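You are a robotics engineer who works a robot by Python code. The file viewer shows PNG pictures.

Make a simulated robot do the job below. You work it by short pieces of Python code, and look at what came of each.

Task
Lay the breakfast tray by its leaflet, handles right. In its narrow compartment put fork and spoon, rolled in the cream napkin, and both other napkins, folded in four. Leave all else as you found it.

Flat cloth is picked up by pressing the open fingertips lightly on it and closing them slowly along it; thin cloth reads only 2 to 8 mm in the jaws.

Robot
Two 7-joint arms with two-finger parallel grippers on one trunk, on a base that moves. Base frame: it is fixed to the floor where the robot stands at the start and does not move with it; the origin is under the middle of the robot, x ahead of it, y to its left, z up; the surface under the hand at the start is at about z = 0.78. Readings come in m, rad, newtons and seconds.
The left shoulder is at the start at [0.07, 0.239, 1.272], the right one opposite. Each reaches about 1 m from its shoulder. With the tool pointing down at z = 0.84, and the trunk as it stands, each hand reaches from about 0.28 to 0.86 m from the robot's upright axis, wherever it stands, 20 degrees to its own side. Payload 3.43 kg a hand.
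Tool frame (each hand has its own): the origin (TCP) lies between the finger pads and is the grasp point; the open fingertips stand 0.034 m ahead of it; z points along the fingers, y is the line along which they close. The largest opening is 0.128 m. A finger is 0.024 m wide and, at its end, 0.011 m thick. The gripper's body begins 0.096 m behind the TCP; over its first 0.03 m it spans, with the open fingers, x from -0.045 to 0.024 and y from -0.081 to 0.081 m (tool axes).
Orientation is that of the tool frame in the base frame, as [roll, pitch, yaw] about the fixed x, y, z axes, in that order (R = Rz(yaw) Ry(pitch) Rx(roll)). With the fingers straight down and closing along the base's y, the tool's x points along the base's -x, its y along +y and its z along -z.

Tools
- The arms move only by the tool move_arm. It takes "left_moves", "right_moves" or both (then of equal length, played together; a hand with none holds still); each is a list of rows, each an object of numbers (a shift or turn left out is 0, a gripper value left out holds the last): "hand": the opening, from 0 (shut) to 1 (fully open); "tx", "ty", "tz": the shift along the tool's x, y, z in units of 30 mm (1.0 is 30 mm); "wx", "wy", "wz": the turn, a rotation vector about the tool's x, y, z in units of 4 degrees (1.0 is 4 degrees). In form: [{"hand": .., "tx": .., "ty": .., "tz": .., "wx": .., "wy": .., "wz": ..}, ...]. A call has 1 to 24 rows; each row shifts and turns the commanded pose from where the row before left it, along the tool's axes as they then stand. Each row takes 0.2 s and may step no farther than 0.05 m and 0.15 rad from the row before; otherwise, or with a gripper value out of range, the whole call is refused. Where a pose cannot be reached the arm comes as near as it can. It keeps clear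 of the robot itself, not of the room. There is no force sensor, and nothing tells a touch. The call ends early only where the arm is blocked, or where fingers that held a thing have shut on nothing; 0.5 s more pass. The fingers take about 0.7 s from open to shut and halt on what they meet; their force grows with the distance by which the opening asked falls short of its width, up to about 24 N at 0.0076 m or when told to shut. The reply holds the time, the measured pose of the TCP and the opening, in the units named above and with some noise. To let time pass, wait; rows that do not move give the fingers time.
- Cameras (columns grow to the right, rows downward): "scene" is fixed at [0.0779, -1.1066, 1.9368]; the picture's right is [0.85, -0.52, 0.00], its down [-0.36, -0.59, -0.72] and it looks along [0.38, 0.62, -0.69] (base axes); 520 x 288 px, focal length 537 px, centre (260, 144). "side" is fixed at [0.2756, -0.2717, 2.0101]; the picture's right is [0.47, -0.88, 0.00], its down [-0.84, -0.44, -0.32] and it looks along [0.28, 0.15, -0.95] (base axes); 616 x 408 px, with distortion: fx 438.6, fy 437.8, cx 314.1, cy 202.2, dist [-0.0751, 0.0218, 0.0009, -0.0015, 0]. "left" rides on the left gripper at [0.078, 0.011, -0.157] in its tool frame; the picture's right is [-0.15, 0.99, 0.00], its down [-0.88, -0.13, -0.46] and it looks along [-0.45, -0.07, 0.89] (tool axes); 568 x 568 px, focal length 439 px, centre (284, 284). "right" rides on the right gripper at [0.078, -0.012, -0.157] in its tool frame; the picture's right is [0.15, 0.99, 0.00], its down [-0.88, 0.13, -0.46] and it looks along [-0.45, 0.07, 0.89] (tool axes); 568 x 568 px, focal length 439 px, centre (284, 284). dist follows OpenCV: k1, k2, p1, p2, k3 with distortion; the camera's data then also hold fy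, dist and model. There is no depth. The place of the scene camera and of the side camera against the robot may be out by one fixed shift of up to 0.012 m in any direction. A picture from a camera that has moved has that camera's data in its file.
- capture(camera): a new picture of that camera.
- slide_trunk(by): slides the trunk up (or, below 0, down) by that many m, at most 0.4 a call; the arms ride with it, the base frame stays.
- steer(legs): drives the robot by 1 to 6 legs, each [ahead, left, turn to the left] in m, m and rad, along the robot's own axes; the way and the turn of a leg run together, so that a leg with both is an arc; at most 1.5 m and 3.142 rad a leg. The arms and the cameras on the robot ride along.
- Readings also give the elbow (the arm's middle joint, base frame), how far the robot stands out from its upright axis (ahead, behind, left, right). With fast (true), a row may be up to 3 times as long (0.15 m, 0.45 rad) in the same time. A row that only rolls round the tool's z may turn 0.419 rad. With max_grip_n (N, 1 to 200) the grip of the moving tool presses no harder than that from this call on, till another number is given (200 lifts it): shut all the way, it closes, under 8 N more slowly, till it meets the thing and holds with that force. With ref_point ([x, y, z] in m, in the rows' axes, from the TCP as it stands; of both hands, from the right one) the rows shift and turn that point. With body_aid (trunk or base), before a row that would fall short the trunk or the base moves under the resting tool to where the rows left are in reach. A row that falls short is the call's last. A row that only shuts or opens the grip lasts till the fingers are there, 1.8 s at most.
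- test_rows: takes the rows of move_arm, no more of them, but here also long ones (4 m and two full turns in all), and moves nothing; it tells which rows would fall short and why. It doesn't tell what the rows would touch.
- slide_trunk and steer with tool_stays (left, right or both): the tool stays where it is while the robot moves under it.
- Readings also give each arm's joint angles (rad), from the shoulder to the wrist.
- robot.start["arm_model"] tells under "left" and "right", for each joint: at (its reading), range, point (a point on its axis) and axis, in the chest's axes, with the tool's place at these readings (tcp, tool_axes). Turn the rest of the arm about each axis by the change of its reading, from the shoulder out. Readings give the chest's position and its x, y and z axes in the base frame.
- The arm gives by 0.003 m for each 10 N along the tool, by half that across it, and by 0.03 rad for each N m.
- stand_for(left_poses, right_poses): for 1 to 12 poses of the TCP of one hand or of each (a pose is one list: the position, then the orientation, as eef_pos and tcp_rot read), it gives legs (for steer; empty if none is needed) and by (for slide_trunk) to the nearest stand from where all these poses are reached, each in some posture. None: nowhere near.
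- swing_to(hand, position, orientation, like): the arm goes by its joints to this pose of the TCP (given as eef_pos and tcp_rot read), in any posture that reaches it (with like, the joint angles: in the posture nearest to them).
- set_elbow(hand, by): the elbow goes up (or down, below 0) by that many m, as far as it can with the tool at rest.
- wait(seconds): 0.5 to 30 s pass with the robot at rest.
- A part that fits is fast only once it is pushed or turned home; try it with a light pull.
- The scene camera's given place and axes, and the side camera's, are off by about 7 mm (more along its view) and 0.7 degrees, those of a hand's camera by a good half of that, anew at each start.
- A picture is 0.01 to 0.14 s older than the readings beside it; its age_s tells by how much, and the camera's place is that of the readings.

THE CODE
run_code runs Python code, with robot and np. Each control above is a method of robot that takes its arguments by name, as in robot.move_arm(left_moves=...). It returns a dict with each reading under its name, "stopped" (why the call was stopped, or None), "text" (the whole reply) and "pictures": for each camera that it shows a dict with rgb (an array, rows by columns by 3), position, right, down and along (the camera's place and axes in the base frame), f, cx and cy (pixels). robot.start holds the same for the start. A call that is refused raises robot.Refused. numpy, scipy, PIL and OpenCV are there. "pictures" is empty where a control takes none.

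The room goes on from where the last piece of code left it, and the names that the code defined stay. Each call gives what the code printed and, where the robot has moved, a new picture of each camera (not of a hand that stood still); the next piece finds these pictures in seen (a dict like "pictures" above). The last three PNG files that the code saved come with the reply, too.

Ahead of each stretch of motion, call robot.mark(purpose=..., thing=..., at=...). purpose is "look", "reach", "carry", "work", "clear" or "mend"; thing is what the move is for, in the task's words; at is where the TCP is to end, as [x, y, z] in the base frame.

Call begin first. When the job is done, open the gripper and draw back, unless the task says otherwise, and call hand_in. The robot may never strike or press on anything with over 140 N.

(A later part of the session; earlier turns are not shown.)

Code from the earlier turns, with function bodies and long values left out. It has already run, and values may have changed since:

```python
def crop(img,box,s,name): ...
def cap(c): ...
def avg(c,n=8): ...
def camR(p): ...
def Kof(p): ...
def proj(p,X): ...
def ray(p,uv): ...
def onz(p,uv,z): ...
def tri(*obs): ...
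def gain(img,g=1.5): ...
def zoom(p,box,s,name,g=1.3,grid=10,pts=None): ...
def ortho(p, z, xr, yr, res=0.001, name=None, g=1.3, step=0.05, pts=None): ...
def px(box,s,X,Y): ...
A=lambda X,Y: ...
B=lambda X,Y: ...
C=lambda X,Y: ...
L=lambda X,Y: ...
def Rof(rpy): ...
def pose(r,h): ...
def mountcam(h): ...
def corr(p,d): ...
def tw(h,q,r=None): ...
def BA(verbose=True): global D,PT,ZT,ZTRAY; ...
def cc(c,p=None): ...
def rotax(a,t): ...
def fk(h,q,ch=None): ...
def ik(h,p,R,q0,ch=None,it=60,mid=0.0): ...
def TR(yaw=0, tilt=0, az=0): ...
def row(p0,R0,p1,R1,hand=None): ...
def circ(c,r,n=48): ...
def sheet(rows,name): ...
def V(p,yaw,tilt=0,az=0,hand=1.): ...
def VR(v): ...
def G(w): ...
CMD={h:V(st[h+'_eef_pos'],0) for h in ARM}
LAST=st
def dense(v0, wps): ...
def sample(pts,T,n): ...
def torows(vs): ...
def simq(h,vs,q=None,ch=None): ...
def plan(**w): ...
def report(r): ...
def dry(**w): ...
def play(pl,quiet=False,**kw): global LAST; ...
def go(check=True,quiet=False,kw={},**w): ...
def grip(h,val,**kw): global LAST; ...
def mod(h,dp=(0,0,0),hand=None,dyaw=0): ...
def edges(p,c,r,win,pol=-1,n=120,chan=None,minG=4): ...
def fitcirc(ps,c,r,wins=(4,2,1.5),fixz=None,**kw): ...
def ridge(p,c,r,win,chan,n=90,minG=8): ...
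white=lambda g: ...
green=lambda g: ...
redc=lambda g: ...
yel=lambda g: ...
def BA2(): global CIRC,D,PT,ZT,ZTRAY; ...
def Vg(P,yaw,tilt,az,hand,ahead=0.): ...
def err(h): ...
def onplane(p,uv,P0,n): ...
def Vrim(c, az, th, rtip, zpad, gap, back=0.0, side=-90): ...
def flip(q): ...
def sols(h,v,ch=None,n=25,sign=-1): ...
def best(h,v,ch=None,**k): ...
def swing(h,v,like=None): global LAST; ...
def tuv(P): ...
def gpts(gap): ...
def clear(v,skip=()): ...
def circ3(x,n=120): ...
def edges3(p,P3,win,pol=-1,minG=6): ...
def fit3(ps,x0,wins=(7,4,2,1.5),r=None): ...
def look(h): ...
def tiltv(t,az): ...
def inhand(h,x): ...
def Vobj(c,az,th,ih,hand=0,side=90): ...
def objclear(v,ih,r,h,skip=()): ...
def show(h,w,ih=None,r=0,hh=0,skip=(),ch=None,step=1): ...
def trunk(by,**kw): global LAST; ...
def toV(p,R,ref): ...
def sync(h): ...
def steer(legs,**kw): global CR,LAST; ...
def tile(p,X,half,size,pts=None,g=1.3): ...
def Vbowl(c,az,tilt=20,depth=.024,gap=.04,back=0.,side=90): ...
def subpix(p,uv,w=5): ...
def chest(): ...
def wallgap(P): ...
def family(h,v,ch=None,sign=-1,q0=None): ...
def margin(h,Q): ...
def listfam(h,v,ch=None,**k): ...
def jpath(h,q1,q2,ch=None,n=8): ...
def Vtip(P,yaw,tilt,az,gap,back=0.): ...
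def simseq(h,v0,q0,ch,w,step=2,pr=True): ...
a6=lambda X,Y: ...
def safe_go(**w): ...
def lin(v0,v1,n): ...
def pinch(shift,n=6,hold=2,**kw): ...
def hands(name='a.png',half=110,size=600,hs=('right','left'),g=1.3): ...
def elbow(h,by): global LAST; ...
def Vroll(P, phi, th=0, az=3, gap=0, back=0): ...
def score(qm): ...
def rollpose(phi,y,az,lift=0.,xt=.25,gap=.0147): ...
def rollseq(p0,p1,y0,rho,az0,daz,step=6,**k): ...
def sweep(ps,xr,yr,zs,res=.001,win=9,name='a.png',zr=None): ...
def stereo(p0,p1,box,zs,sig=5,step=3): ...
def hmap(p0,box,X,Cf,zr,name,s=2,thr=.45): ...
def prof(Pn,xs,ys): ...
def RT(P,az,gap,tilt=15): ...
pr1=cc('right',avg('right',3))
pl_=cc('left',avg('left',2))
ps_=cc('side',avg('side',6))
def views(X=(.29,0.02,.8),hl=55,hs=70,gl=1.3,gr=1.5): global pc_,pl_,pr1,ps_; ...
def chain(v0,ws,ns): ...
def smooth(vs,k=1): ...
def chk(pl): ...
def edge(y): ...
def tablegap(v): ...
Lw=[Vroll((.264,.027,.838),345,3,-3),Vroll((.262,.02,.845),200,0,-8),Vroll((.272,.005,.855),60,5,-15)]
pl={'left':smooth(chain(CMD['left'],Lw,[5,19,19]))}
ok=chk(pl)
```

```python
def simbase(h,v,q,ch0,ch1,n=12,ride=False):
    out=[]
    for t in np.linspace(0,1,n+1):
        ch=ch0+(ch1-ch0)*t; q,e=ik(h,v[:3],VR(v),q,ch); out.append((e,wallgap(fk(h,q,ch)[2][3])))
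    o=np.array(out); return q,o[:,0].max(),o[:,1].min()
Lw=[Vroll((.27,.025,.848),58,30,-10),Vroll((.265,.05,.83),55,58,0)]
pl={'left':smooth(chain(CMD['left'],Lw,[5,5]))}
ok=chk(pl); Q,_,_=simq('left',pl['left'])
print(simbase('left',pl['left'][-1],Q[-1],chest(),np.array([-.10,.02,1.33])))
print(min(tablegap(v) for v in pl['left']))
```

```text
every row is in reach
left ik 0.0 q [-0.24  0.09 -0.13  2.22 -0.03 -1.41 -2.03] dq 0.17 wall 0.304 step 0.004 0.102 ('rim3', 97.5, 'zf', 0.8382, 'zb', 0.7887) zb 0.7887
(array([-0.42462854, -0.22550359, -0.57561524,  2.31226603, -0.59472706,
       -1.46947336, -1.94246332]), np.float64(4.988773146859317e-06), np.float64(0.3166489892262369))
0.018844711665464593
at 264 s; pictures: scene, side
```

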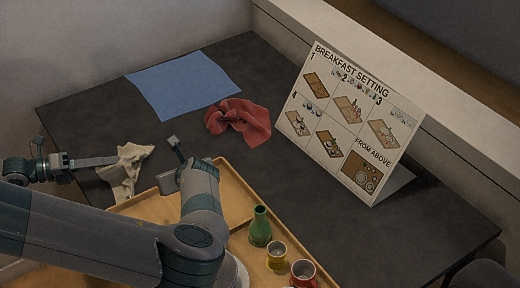

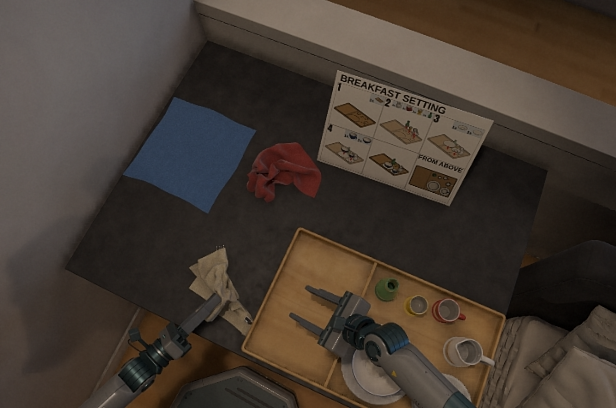

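```python
for ch in ([-.14,0.0,1.33],[-.12,0.0,1.33],[-.12,0.03,1.33],[-.12,0.02,1.38]):
    ch=np.array(ch); print(ch,simbase('left',pl['left'][-1],Q[-1],chest(),ch)[0].round(2))
    for P,az,t in [((.40,.12,.79),45,10),((.48,.17,.81),35,10),((.54,.14,.81),20,10),((.52,.18,.785),90,0)]:
        print('   ',P,best('right',RT(P,az,.03,t),ch,n=8))
```

```text
[-0.14  0.    1.33] [-0.31 -0.2  -0.5   2.29 -0.5  -1.52 -1.96]
    (0.4, 0.12, 0.79) (array([ 0.9 ,  0.07, -1.4 ,  1.48,  0.8 , -1.45, -2.58]), np.float64(0.42), array([ 0.27, -0.24,  1.07]))
    (0.48, 0.17, 0.81) (array([ 1.25, -0.12, -1.81,  1.09,  1.24, -1.11, -2.41]), np.float64(0.28), array([ 0.32, -0.15,  1.19]))
    (0.54, 0.14, 0.81) (array([ 1.23, -0.14, -1.74,  0.88,  1.25, -1.14, -2.36]), np.float64(0.26), array([ 0.32, -0.14,  1.18]))
    (0.52, 0.18, 0.785) None
[-0.12  0.    1.33] [-0.37 -0.2  -0.52  2.32 -0.53 -1.5  -1.96]
    (0.4, 0.12, 0.79) (array([ 1.2 ,  0.06, -1.85,  1.54,  1.05, -1.16, -2.29]), np.float64(0.46), array([ 0.34, -0.23,  1.17]))
    (0.48, 0.17, 0.81) (array([ 1.06, -0.09, -1.51,  1.18,  0.95, -1.33, -2.46]), np.float64(0.32), array([ 0.32, -0.17,  1.13]))
    (0.54, 0.14, 0.81) (array([ 1.15, -0.1 , -1.59,  0.99,  1.07, -1.24, -2.31]), np.float64(0.3), array([ 0.33, -0.16,  1.16]))
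    (0.52, 0.18, 0.785) (array([ 1.11, -0.38, -1.49,  0.45,  1.15, -1.29,  2.45]), np.float64(0.02), array([ 0.29, -0.05,  1.16]))
[-0.12  0.03  1.33] [-0.37 -0.24 -0.57  2.27 -0.59 -1.49 -1.94]
    (0.4, 0.12, 0.79) (array([ 0.86,  0.15, -1.38,  1.61,  0.77, -1.49, -2.56]), np.float64(0.44), array([ 0.27, -0.24,  1.05]))
    (0.48, 0.17, 0.81) (array([ 0.96, -0.03, -1.34,  1.26,  0.82, -1.44, -2.53]), np.float64(0.37), array([ 0.3 , -0.16,  1.09]))
    (0.54, 0.14, 0.81) (array([ 1.11, -0.03, -1.5 ,  1.09,  0.99, -1.3 , -2.33]), np.float64(0.38), array([ 0.33, -0.16,  1.14]))
    (0.52, 0.18, 0.785) (array([ 0.85, -0.38, -0.65,  0.67,  0.27, -1.55,  2.27]), np.float64(0.02), array([ 0.26, -0.03,  1.09]))
[-0.12  0.02  1.38] [-0.4  -0.21 -0.5   2.17 -0.54 -1.34 -1.91]
    (0.4, 0.12, 0.79) (array([ 0.97,  0.12, -1.65,  1.48,  0.87, -1.25, -2.45]), np.float64(0.52), array([ 0.3 , -0.23,  1.14]))
    (0.48, 0.17, 0.81) (array([ 1.01, -0.06, -1.55,  1.12,  0.93, -1.24, -2.49]), np.float64(0.34), array([ 0.31, -0.16,  1.15]))
    (0.54, 0.14, 0.81) (array([ 1.06, -0.09, -1.54,  0.92,  0.99, -1.19, -2.38]), np.float64(0.31), array([ 0.32, -0.15,  1.17]))
    (0.52, 0.18, 0.785) None
at 264 s; pictures: none, as the robot has not moved
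```

```python
robot.mark(purpose='mend',thing='cream napkin with fork and spoon',at=list(pl['left'][-1][:3]))
play(pl,quiet=True)
keep=CMD['left'].copy(); kr=CMD['right'].copy()
r=steer([[.073,.197,0]],tool_stays='left')
print(CMD['left'],keep); print(CMD['right'],kr)
views((.30,.05,.8))
```

```text
left [0.2449 0.0499 0.8584] err mm [0. 0. 0.] deg [-0.  0.  0.] gap 0.0027 q [-0.34 -0.09 -0.29  2.24 -0.29 -1.38 -2.02] elb [-0.203, 0.114, 0.971]
right [ 0.3857 -0.1244  0.9603] err mm [0. 0. 0.] deg [-0.  0. -0.] gap 0.063 q [ 1.24  0.71 -1.84  1.79 -1.31  0.43 -0.83] elb [0.236, -0.57, 1.264]
t 269.4 chest [-0.1564, -0.0778, 1.3823] stopped None
[-0.162, -0.0787, 0.006] [0.61, 0.3, 0.3, 0.58]
[ 2.44900000e-01  4.99000000e-02  8.58400000e-01 -1.25208459e+02
  3.20694682e+01  6.23653717e-02  0.00000000e+00] [ 2.46982745e-01  5.00000000e-02  8.58833635e-01 -1.25000000e+02
  3.20000000e+01  0.00000000e+00  0.00000000e+00]
[ 3.85700000e-01 -1.24400000e-01  9.60300000e-01  2.67817830e+02
  1.76168470e+00  4.80389329e+01  5.00000000e-01] [ 3.50000000e-01 -2.20000000e-01  9.60000000e-01  2.68000000e+02
  1.67517584e+00  4.79707597e+01  5.00000000e-01]
at 269 s; pictures: scene, right, left, side, a.png
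```

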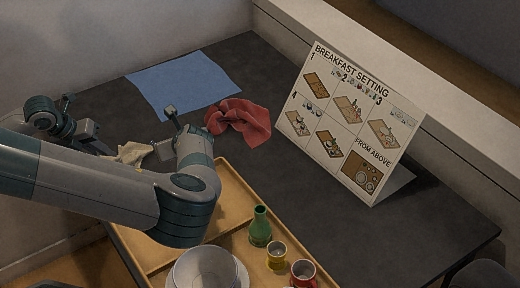

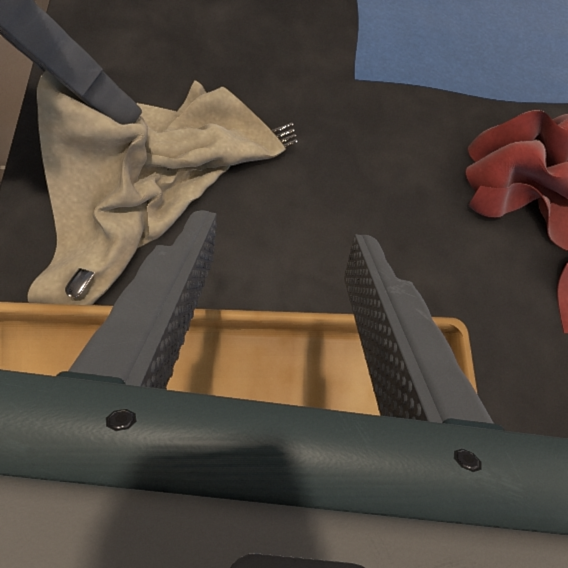

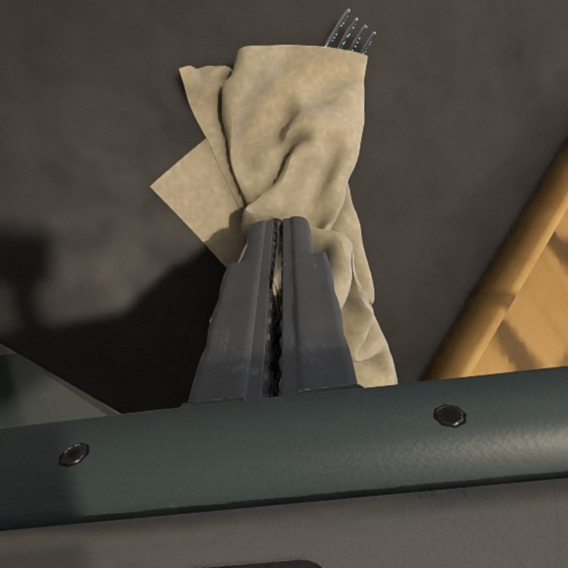

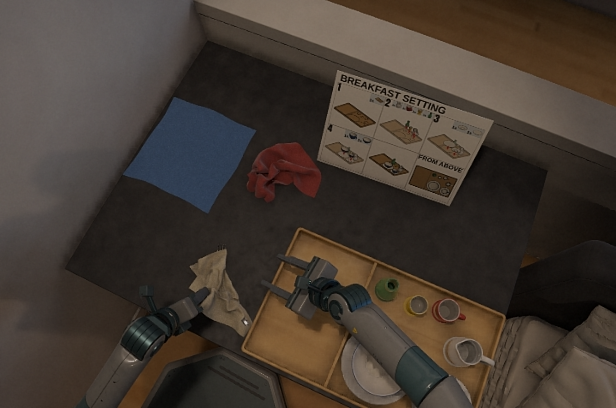

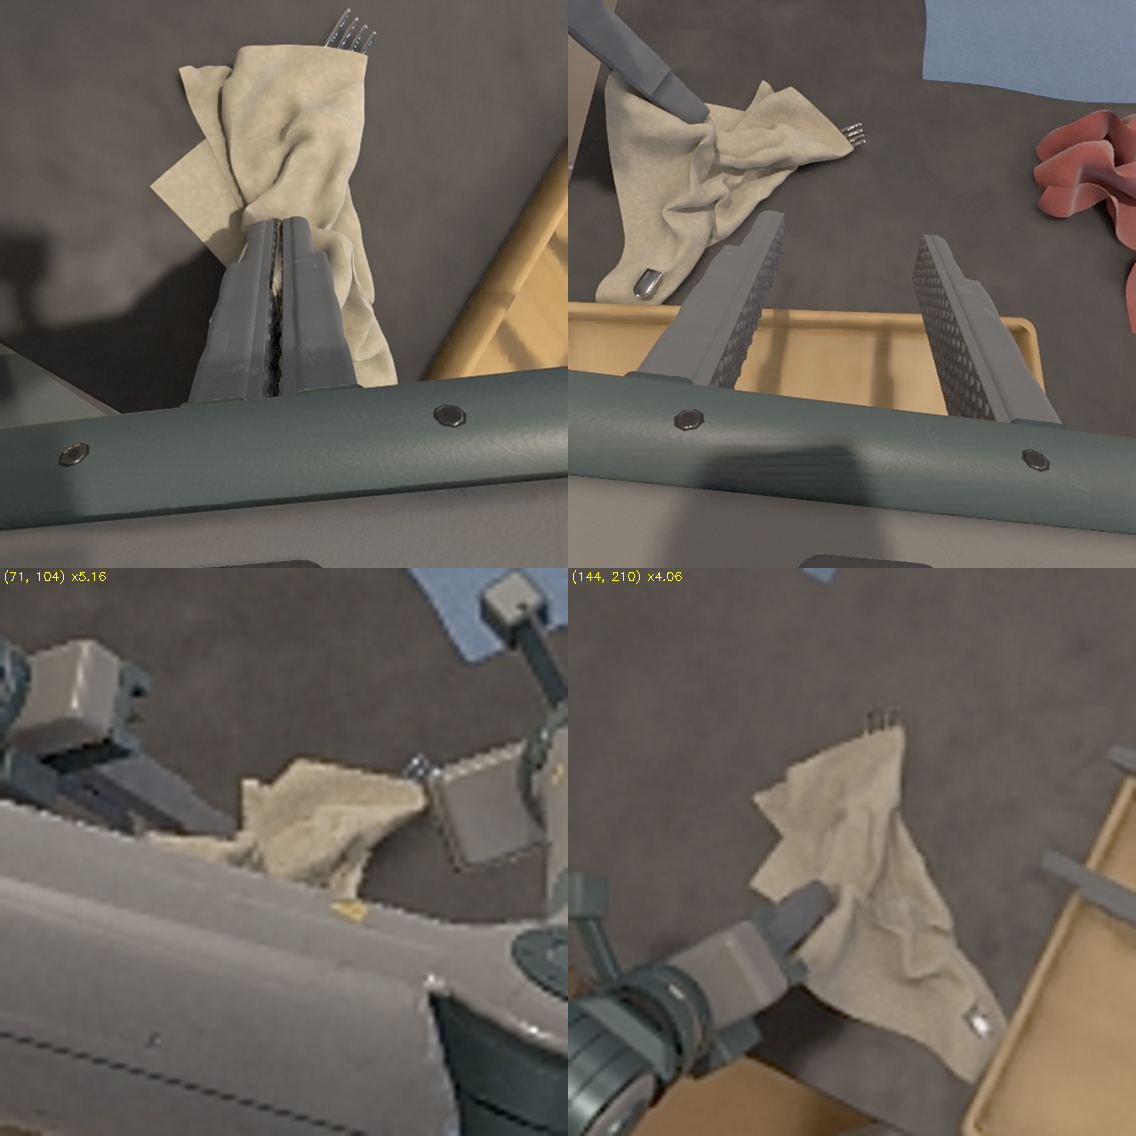

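```python
print(r['text'][:700])
zoom(pl_,(290,0,400,80),8,'a.png',grid=10,g=1.6)
zoom(pr1,(255,105,320,165),12,'b.png',grid=10,g=1.6)
```

```text
t: 269.4
left_eef_pos: [0.2449, 0.0499, 0.8584]
left_tcp_rot: [2.669, -0.312, 1.032]
left_finger_gap: 0.0027
left_joint angles: [-0.34, -0.094, -0.291, 2.239, -0.288, -1.375, -2.021]
left_elbow: [-0.203, 0.114, 0.971]
right_eef_pos: [0.3857, -0.1244, 0.9603]
right_tcp_rot: [-3.14, -0.839, 1.532]
right_finger_gap: 0.063
right_joint angles: [1.243, 0.714, -1.843, 1.789, -1.311, 0.433, -0.826]
right_elbow: [0.236, -0.57, 1.264]
trunk travel left (down, up): [-0.863, 0.077]
robot x, y, heading: [-0.162, -0.0787, 0.006]
stands out: [0.61, 0.3, 0.3, 0.58]
chest position: [-0.1564, -0.0778, 1.3823]
chest axes: [[1.0, 0.0049, -0.0023], [-0.0049, 1.0, 0.0015], [0.0023, -0.0015, 1.0]]
cut short: leg 1
at 269 s; pictures: a.png, b.png
```

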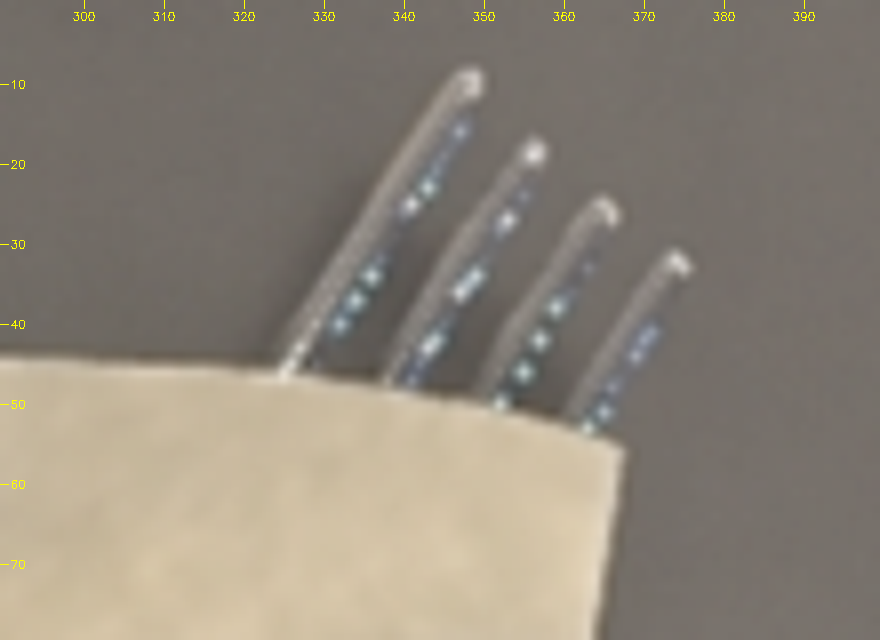

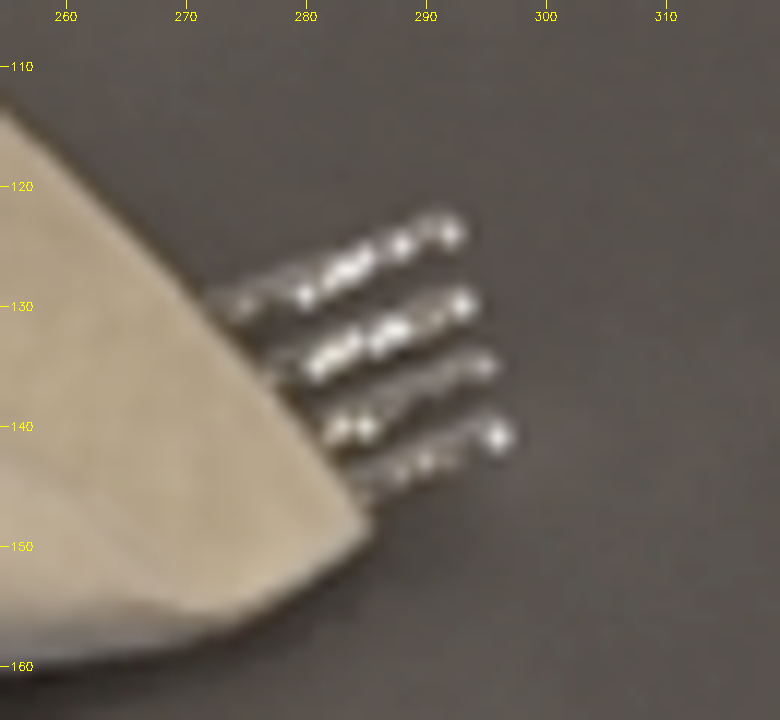

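```python
T=[tri((pl_,a),(pr1,b)) for a,b in [((348.5,9),(292.5,123)),((356.5,18),(293.5,129.5)),((365.5,25.5),(295.5,135)),((375,32),(296.5,140.5))]]
for t in T: print(t)
T=np.array([t[0] for t in T]); tc=T.mean(0); print(tc)
B_=[tri((pl_,a),(pr1,b)) for a,b in [((326,45),(272,130.5)),((338.5,47.5),(276.5,136)),((350.5,50),(281,141)),((362,53),(284,145.5))]]
for t in B_: print(t)
bc=np.array([t[0] for t in B_]).mean(0); d=tc-bc; print(bc,np.degrees(np.arctan2(d[1],d[0])),np.linalg.norm(d), np.degrees(np.arctan2(*(T[0]-T[3])[1::-1]))-90)
```

```text
(array([0.39848941, 0.09684535, 0.79567628]), [array([ 0.2, -0.6]), array([-0.2,  0.2])])
(array([0.39996169, 0.09033112, 0.79480871]), [array([ 0.2, -0.6]), array([-0.2,  0.2])])
(array([0.4020051 , 0.08402311, 0.79497102]), [array([ 0.3, -1. ]), array([-0.4,  0.4])])
(array([0.40343032, 0.07755689, 0.79592144]), [array([ 0.1, -0.4]), array([-0.2,  0.1])])
[0.40097163 0.08718912 0.79534436]
(array([0.38003046, 0.09233077, 0.78653985]), [array([ 0.4, -1.6]), array([-0.7,  0.6])])
(array([0.38482984, 0.08625085, 0.78730941]), [array([ 0.3, -1.2]), array([-0.5,  0.5])])
(array([0.38939606, 0.08039015, 0.78838721]), [array([ 0.3, -1.2]), array([-0.5,  0.5])])
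(array([0.39258625, 0.07445298, 0.79034778]), [array([ 0.2, -0.7]), array([-0.3,  0.3])])
[0.38671065 0.08335619 0.78814606] 15.043907536936073 0.016428096367162612 14.367862622817
at 269 s; pictures: none, as the robot has not moved
```

```python
robot.mark(purpose='mend',thing='cream napkin with fork and spoon',at=[.34,.05,.83])
L1_=Vroll((.272,.10,.818),55,60,0); L2_=Vroll((.278,.135,.82),55,60,0); L3_=Vroll((.315,.085,.85),60,66,0); L4_=Vroll((.355,.048,.802),65,72,0)
w=[(L1_,.1,.015),(L2_,.1,0.008),(L3_,.12,.025),(L4_,.1,0)]
safe_go(left=w,quiet=True)
robot.mark(purpose='clear',thing='cream napkin',at=[.30,.10,.95])
L5_=L4_.copy(); L5_[6]=G(.03); L6_=Vroll((.355,.048,.86),65,75,0,gap=.035); L7_=Vtip((.30,.12,.93),-120,12,0,.035)
safe_go(left=[(L5_,.06,0),(L6_,.15,.03),(L7_,.2,0)],kw=dict(max_grip_n=200))
views((.30,.08,.8))
```

```text
ik 0.0 wall 0.296
ik 0.0254 wall 0.369
Traceback (most recent call last):
  File "code131", line 8, in <module>
    safe_go(left=[(L5_,.06,0),(L6_,.15,.03),(L7_,.2,0)],kw=dict(max_grip_n=200))
    ~~~~~~~^^^^^^^^^^^^^^^^^^^^^^^^^^^^^^^^^^^^^^^^^^^^^^^^^^^^^^^^^^^^^^^^^^^^^
  File "code71", line 4, in safe_go
    _,q,em,wg=simseq('left',CMD['left'],LAST['left_joint angles'],chest(),w['left'],pr=False); print('ik',round(em,4),'wall',round(wg,3)); assert em<.003 and wg>.094
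                                                                                                                                                  ^^^^^^^^^^^^^^^^^^^
AssertionError
at 273 s; pictures: scene, left, side
```

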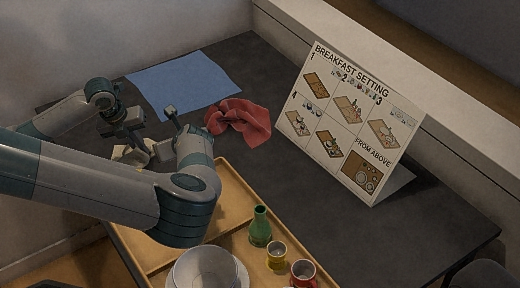

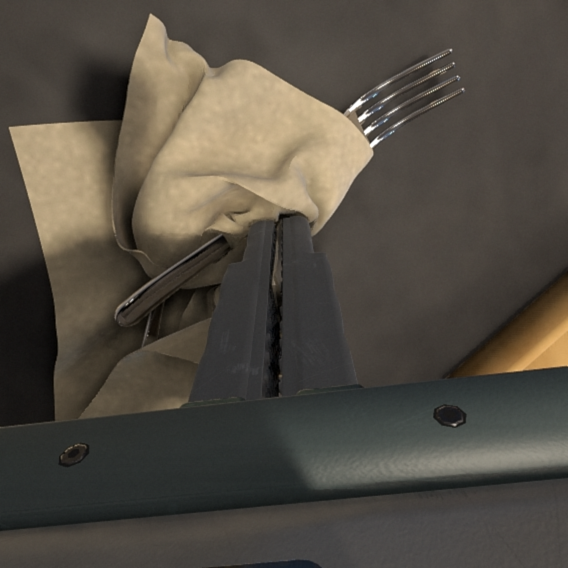

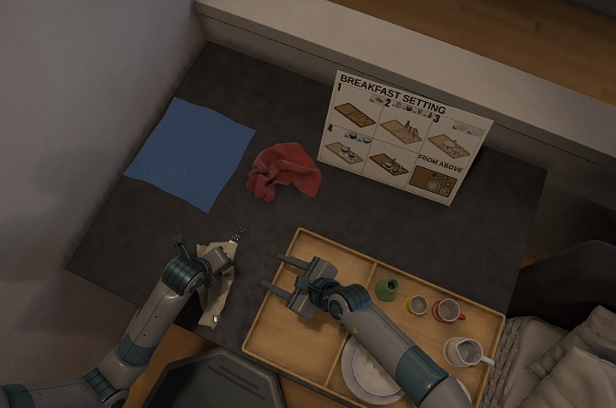

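```python
report(LAST)
views((.32,.08,.8))
zoom(pl_,(0,0,480,430),2.4,'b.png',grid=20,g=1.7)
zoom(pr1,(0,0,380,310),3,'c.png',grid=20,g=1.5)
```

```text
left [0.3451 0.0489 0.8343] err mm [ 0.6  0.9 -0. ] deg [ 0.2  0.  -0.4] gap 0.0027 q [ 0.02 -0.12 -0.21  1.92 -0.18 -1.66 -1.87] elb [-0.049, 0.105, 0.959]
right [ 0.3858 -0.1241  0.9602] err mm [ 0.1  0.3 -0.1] deg [-0.  0. -0.] gap 0.063 q [ 1.24  0.72 -1.84  1.79 -1.31  0.43 -0.82] elb [0.236, -0.57, 1.264]
t 272.8 chest [-0.1556, -0.0772, 1.3822] stopped None
at 273 s; pictures: a.png, b.png, c.png
```

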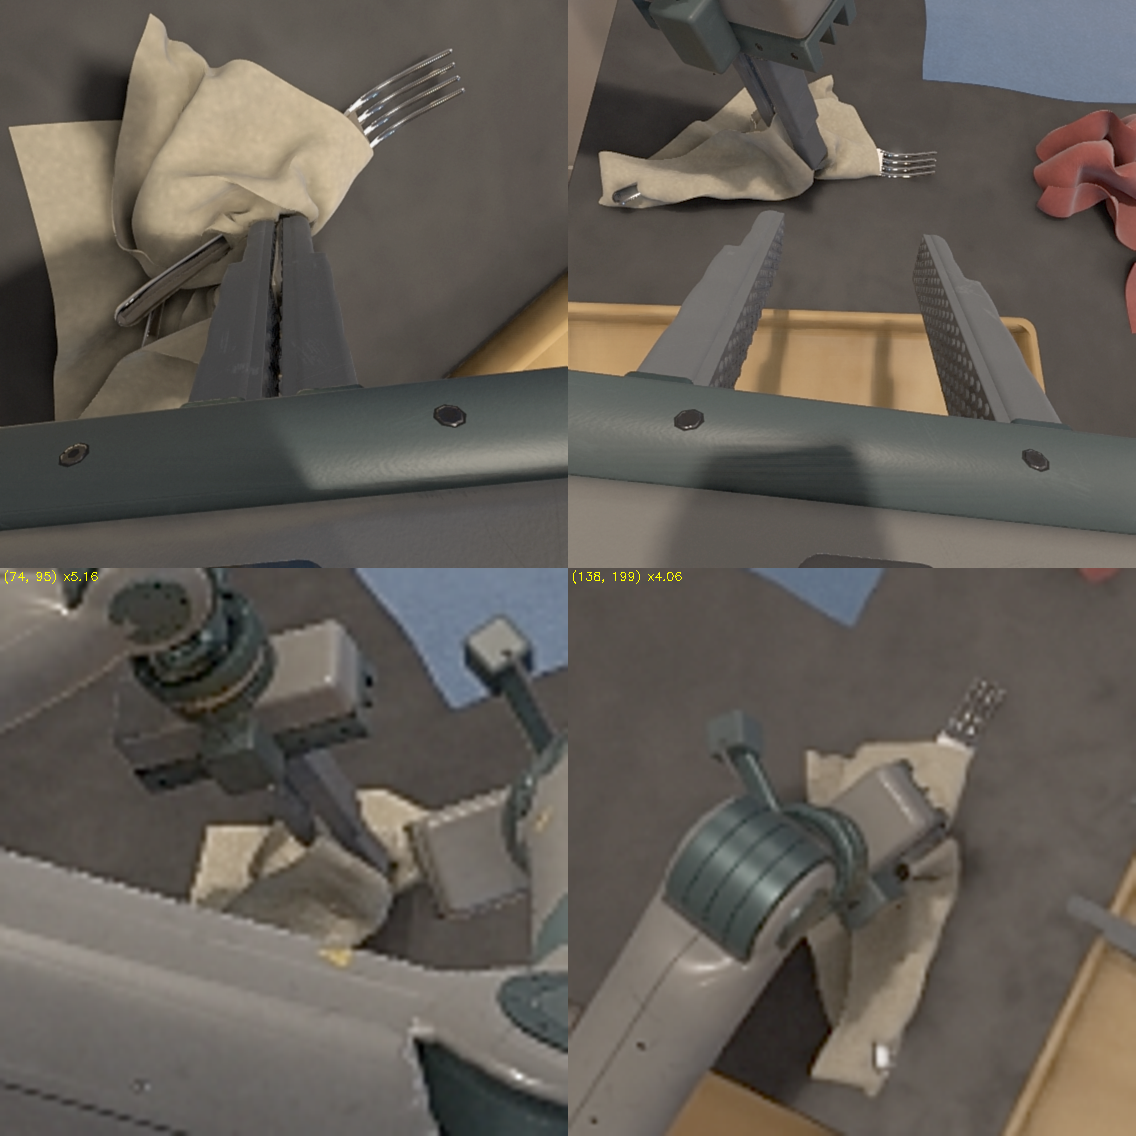

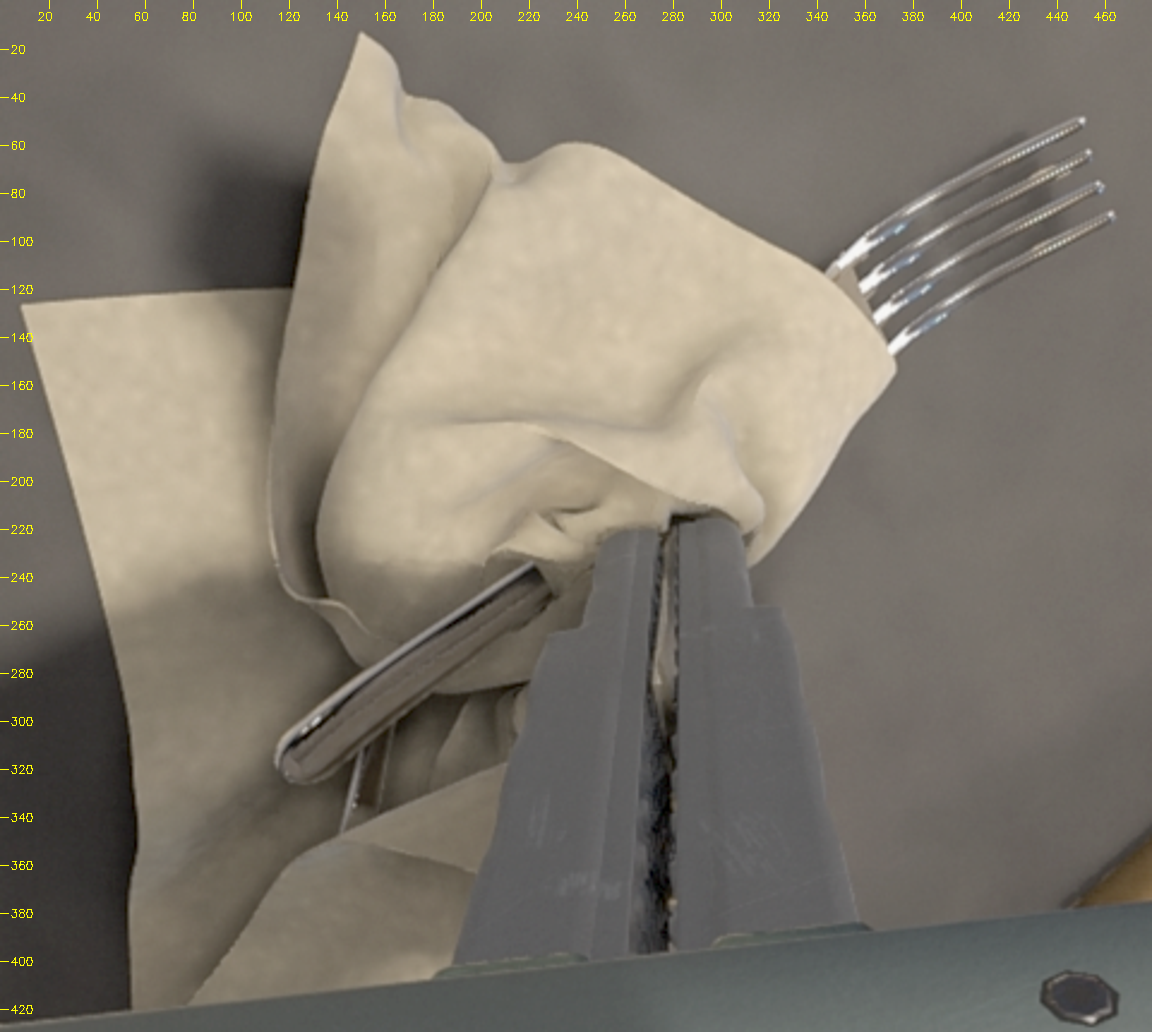

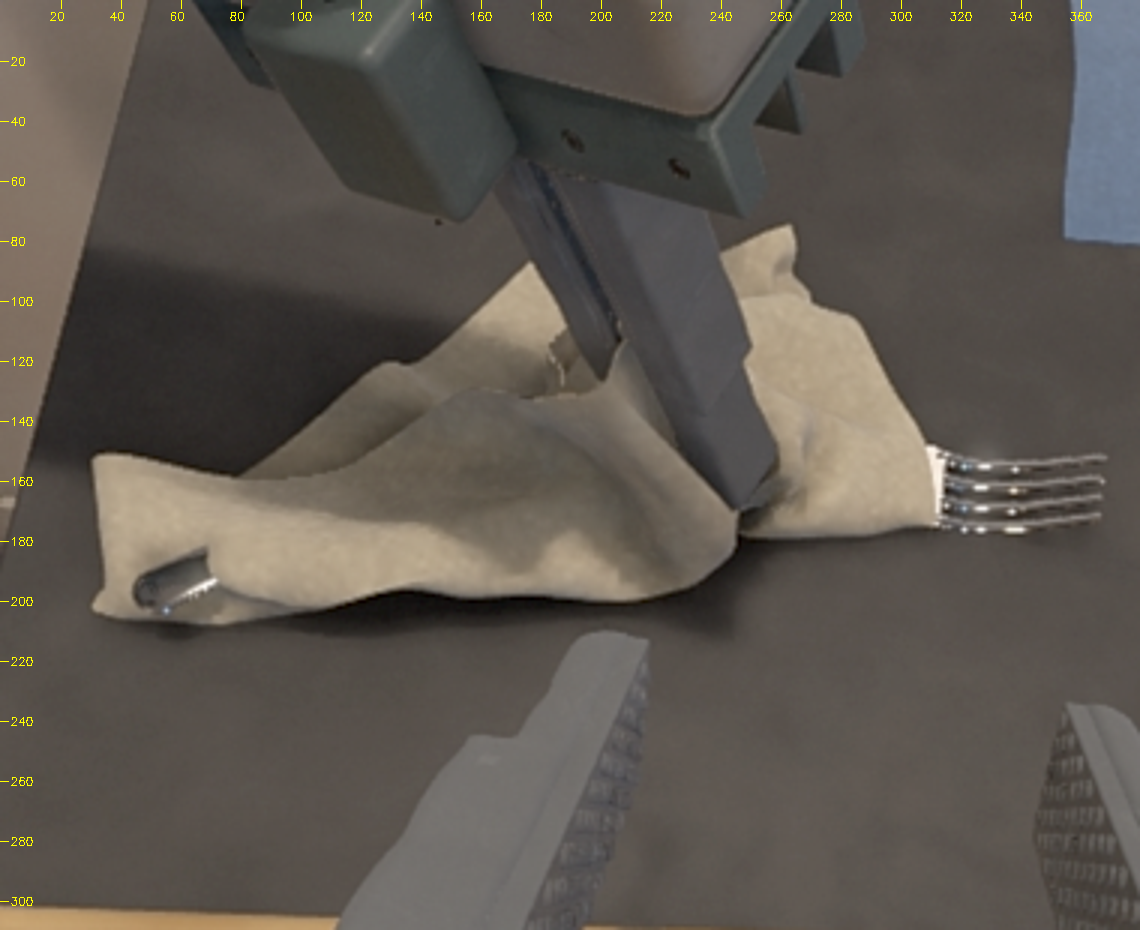

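```python
T=[tri((pl_,a),(pr1,b)) for a,b in [((451,50),(368,152)),((454,63),(367.5,160)),((459,77),(367,165)),((464,89),(366.5,171.5))]]
Bq=[tri((pl_,a),(pr1,b)) for a,b in [((348,110),(314,151)),((371,146),(313,174))]]
for t in T+Bq: print(t)
tc=np.mean([t[0] for t in T],0); bc=np.mean([t[0] for t in Bq],0); d=tc-bc; azf=np.degrees(np.arctan2(d[1],d[0])); print(tc,bc,azf)
print('handle end',[onz(pl_,(118,320),z).round(3) for z in(.80,.82,.84)])
Lb=Vroll((.285,.055,.815),55,52,0)
Pg=bc+d/np.linalg.norm(d)*.017
Ra=RT((Pg[0],Pg[1],.87),azf,.05,10); Rb=RT((Pg[0],Pg[1],.782),azf,.045,10); Rc=RT((Pg[0]+.095,Pg[1],.81),azf,0,10)
dry(left=[(Lb,.1,0)],right=[(Ra,.2,.03),(Rb,.1,0),(Rc,.1,0)])
```

```text
(array([0.46943937, 0.07203496, 0.80018677]), [array([ 0.3, -0.4]), array([-0.2,  0.1])])
(array([0.47012234, 0.0657251 , 0.79711912]), [array([-0.1,  0.1]), array([ 0.1, -0. ])])
(array([0.46918228, 0.05927464, 0.79814087]), [array([ 0.2, -0.2]), array([-0.1,  0.1])])
(array([0.46923927, 0.05291866, 0.79742919]), [array([-0.3,  0.3]), array([ 0.2, -0.1])])
(array([0.42069922, 0.07590825, 0.78615914]), [array([ 1.8, -1.9]), array([-1.2,  0.4])])
(array([0.42263714, 0.05388738, 0.78195449]), [array([ 0., -0.]), array([-0.,  0.])])
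[0.46949582 0.06248834 0.79821899] [0.42166818 0.06489782 0.78405681] -2.8840310499896753
handle end [array([0.277, 0.064, 0.8  ]), array([0.283, 0.069, 0.82 ]), array([0.289, 0.074, 0.84 ])]
left rows 21 ik err 0.0002 qend [-0.32  0.01 -0.35  2.16 -0.3  -1.21 -1.87] elbow [-0.2   0.16  0.97] elb y 0.1 0.16 z 0.96
right rows 21 ik err 0.0001 qend [ 1.19 -0.31 -1.97  0.55 -1.7   1.02  1.05] elbow [ 0.28 -0.16  1.22] elb y -0.57 -0.16 z 1.22
every row is in reach
at 273 s; pictures: scene, side
```

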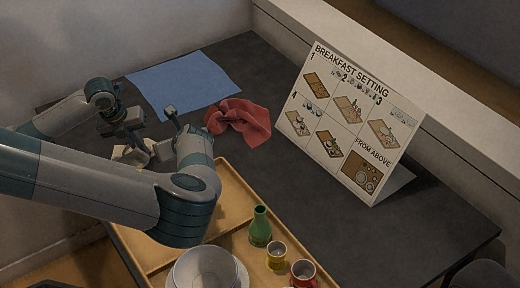

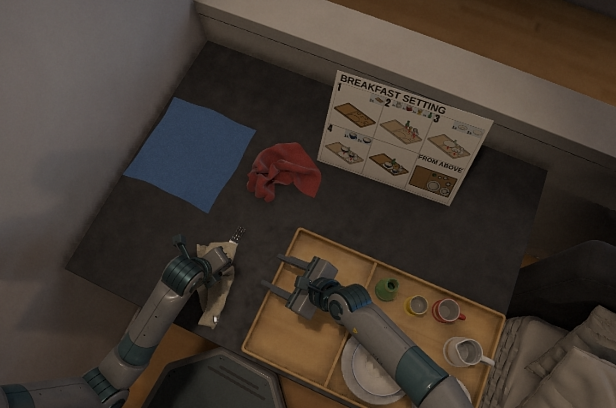

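```python
robot.mark(purpose='mend',thing='fork',at=[.433,.064,.816])
Lb=Vroll((.295,.030,.814),55,52,0)
Ra0=RT((Pg[0],Pg[1]-.04,.89),azf+20,.05,14); Ra=RT((Pg[0],Pg[1],.83),azf,.05,10)
safe_go(left=[(Lb,.06,0)],right=[(Ra0,.2,.03),(Ra,.12,0)])
views((.36,.06,.8))
a=ortho(pr1,0.787,(0.36,0.50),(0.0,0.13),0.0002,'c.png',g=1.6,step=.02,pts=[Pg])
```

```text
ik 0.0 wall 0.323
left [0.2748 0.0313 0.8399] err mm [ 0.7  1.3 -0.9] deg [ 0.   0.1 -0.2] gap 0.0027 q [-0.3  -0.02 -0.39  2.12 -0.35 -1.22 -1.85] elb [-0.186, 0.142, 0.965]
right [0.4315 0.0664 0.8638] err mm [-0.6  2.   0.3] deg [ 0.1 -0.1 -0.1] gap 0.0508 q [ 1.24 -0.12 -1.92  1.18 -1.98  1.16  1.54] elb [0.306, -0.231, 1.234]
t 276.8 chest [-0.1558, -0.0748, 1.3826] stopped None
at 277 s; pictures: scene, right, left, side, a.png, c.png
```

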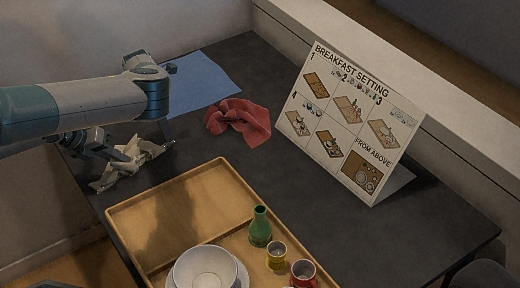

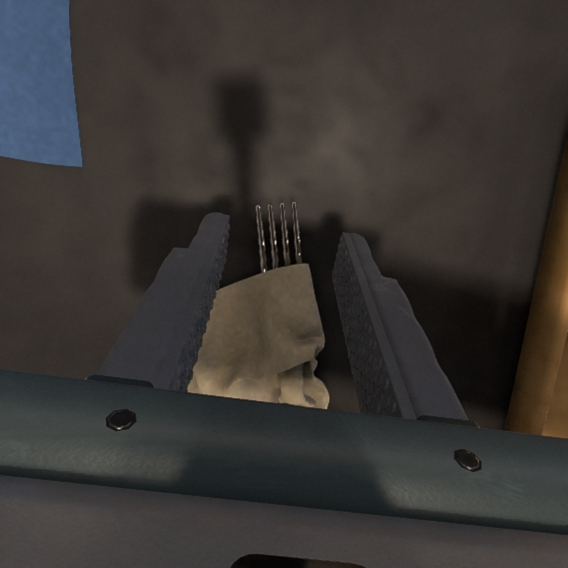

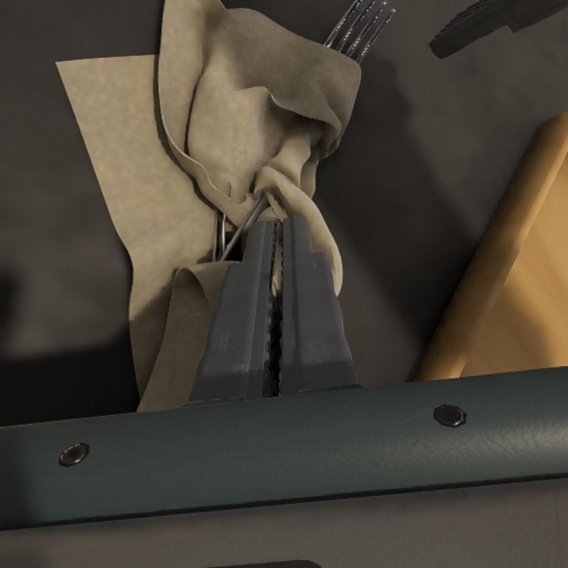

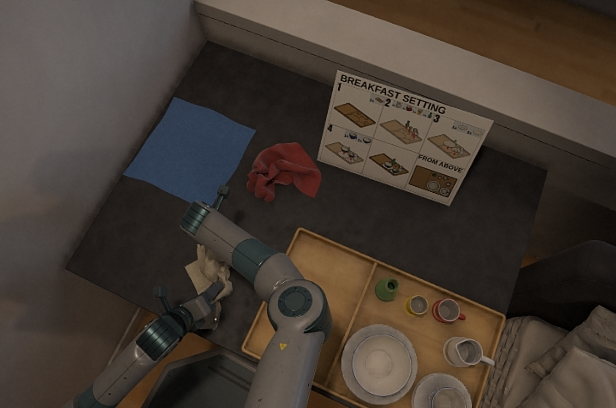

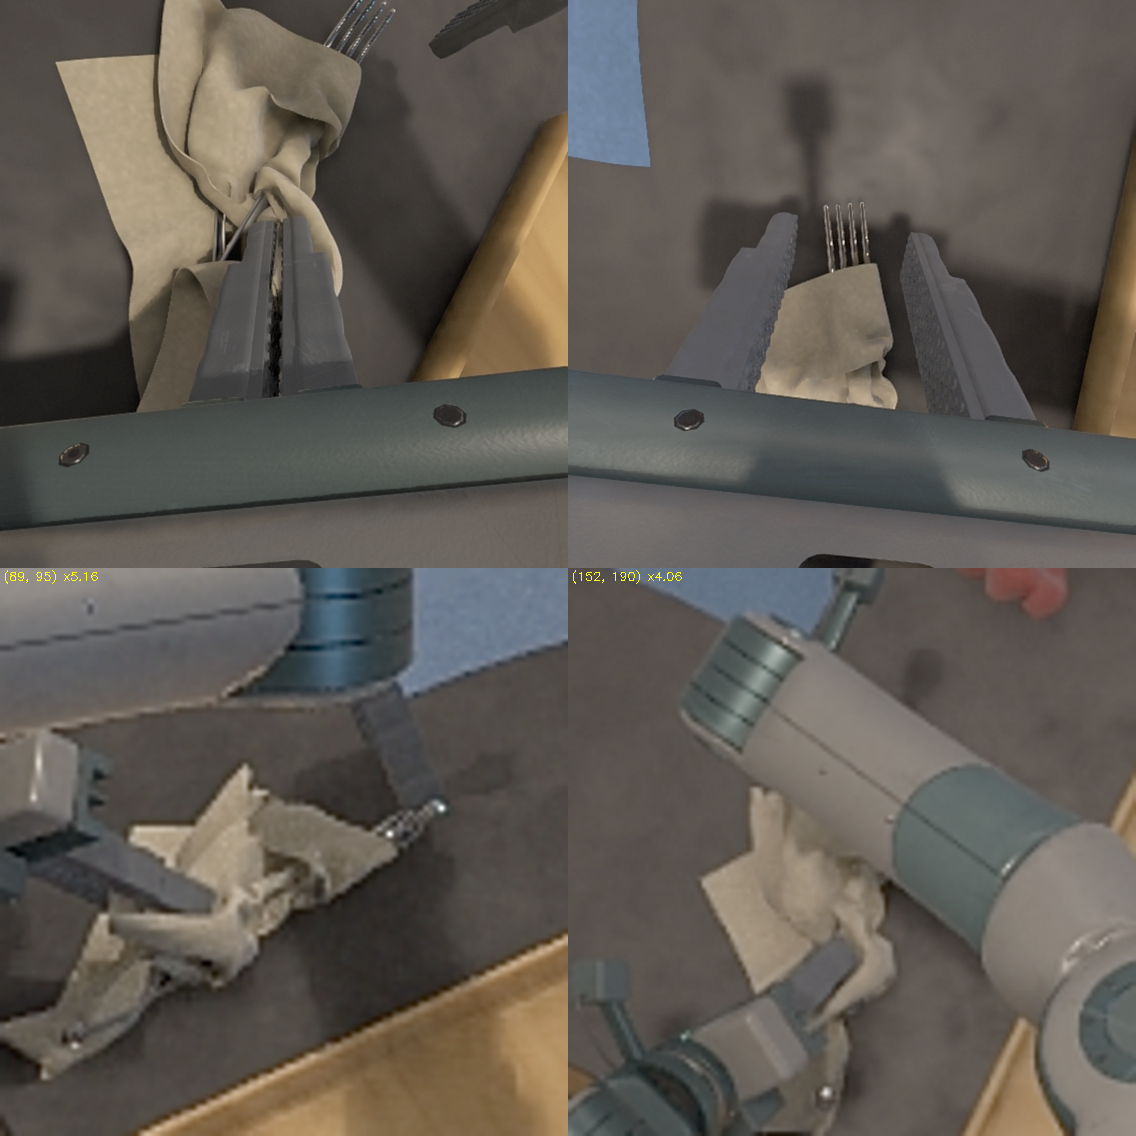

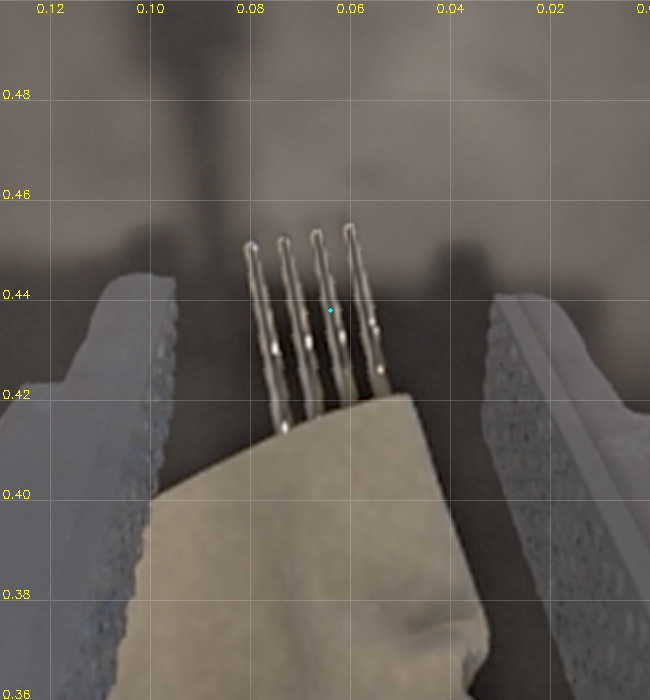

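```python
Rb=RT((.437,.0650,.7825),10,.042,10)
go(right=[(Rb,.08,0)],quiet=True)
grip('right',0,max_grip_n=20)
if LAST['right_finger_gap']>.015:
    Rc=RT((.445,.067,.792),10,0,10); Rd=RT((.53,.068,.808),4,0,12)
    go(right=[(Rc,.06,.005),(Rd,.07,0)])
views((.38,.06,.8))
```

```text
gap 0.0235 None
left [0.2745 0.0315 0.8399] err mm [ 0.4  1.5 -0.9] deg [ 0.   0.  -0.1] gap 0.0027 q [-0.3  -0.02 -0.39  2.12 -0.35 -1.22 -1.85] elb [-0.187, 0.142, 0.965]
right [0.5236 0.07   0.8416] err mm [0.7 2.5 0.3] deg [-0.  -0.2  0. ] gap 0.0235 q [ 1.17 -0.25 -1.87  0.68 -1.88  1.03  1.04] elb [0.282, -0.177, 1.215]
t 281.3 chest [-0.1556, -0.0747, 1.3826] stopped None
at 281 s; pictures: scene, right, side, a.png
```

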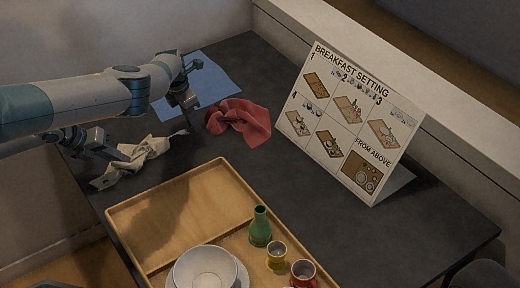

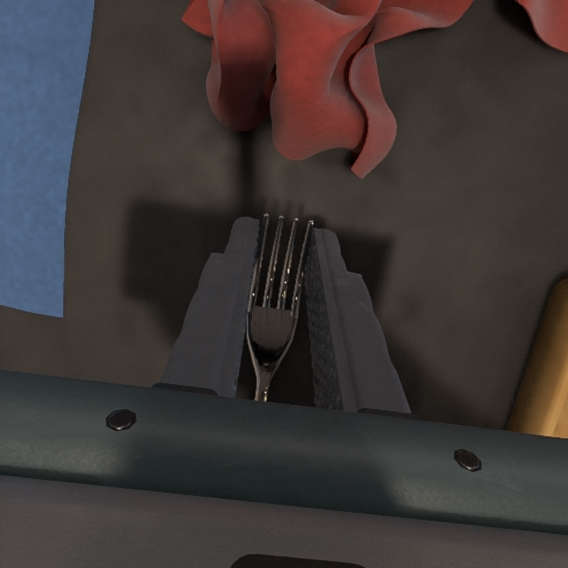

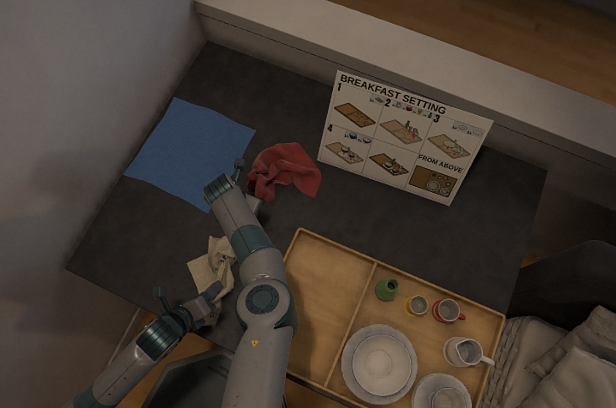

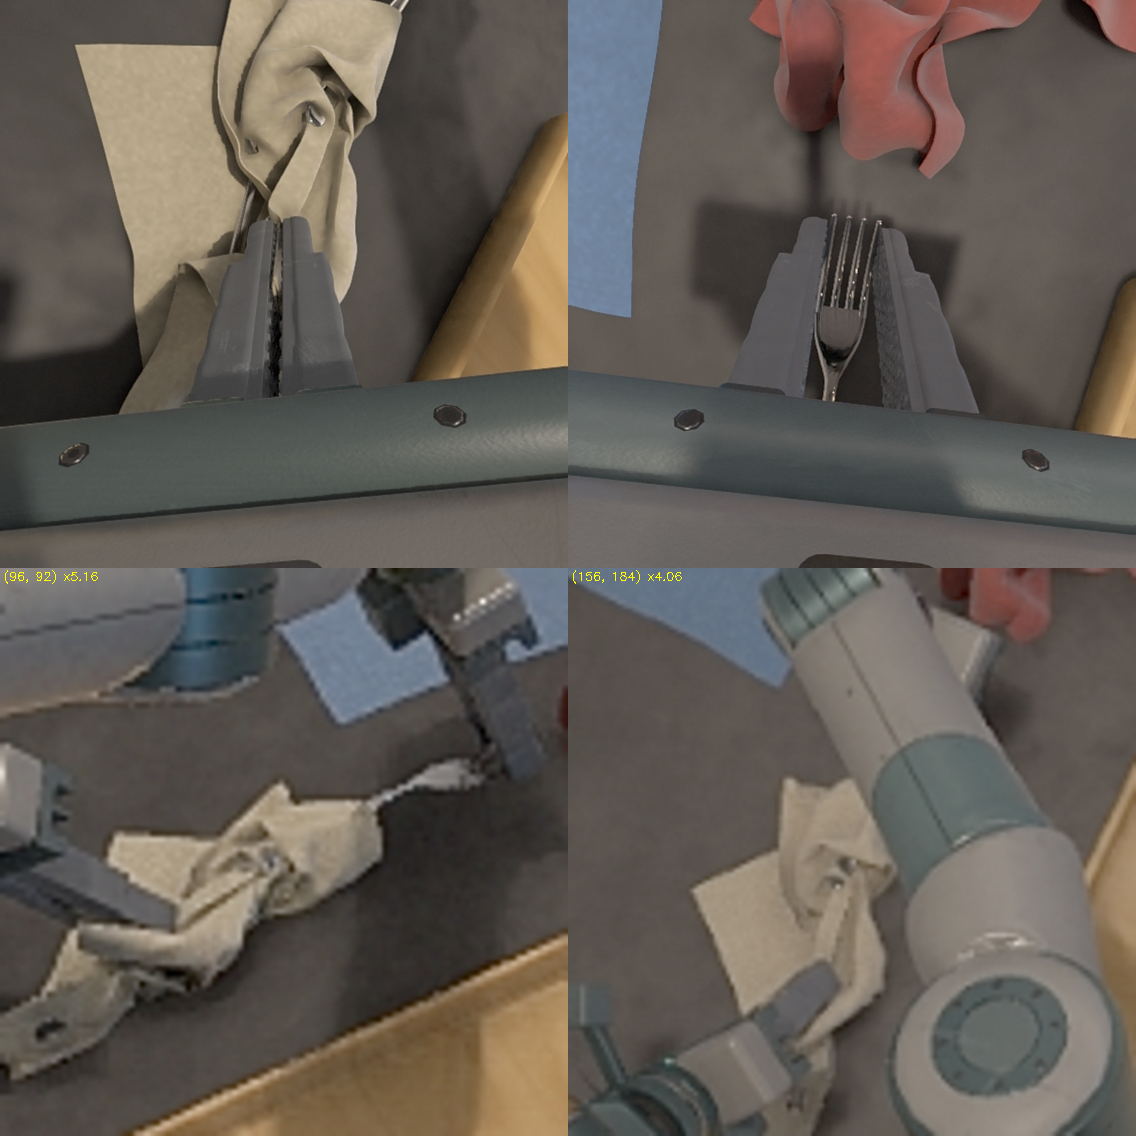

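```python
Re=RT((.562,.055,.845),0,0,12); Rf=RT((.572,.0,.885),-8,0,12)
Lc=Vroll((.272,.03,.82),55,52,0)
safe_go(left=[(Lc,.05,0)],right=[(Re,.07,.015),(Rf,.09,0)])
views((.38,.06,.8))
```

```text
ik 0.0001 wall 0.319
left [0.2514 0.0314 0.8462] err mm [ 0.3  1.4 -0.6] deg [ 0.   0.1 -0.2] gap 0.0027 q [-0.35 -0.01 -0.41  2.17 -0.37 -1.22 -1.84] elb [-0.209, 0.145, 0.97]
right [0.5651 0.0034 0.9188] err mm [0.1 2.4 0.5] deg [ 0.   0.  -0.2] gap 0.0235 q [ 1.31 -0.09 -1.82  0.88 -1.84  1.15  1.24] elb [0.318, -0.242, 1.266]
t 283.9 chest [-0.1555, -0.0751, 1.3826] stopped None
at 284 s; pictures: scene, right, left, side, a.png
```

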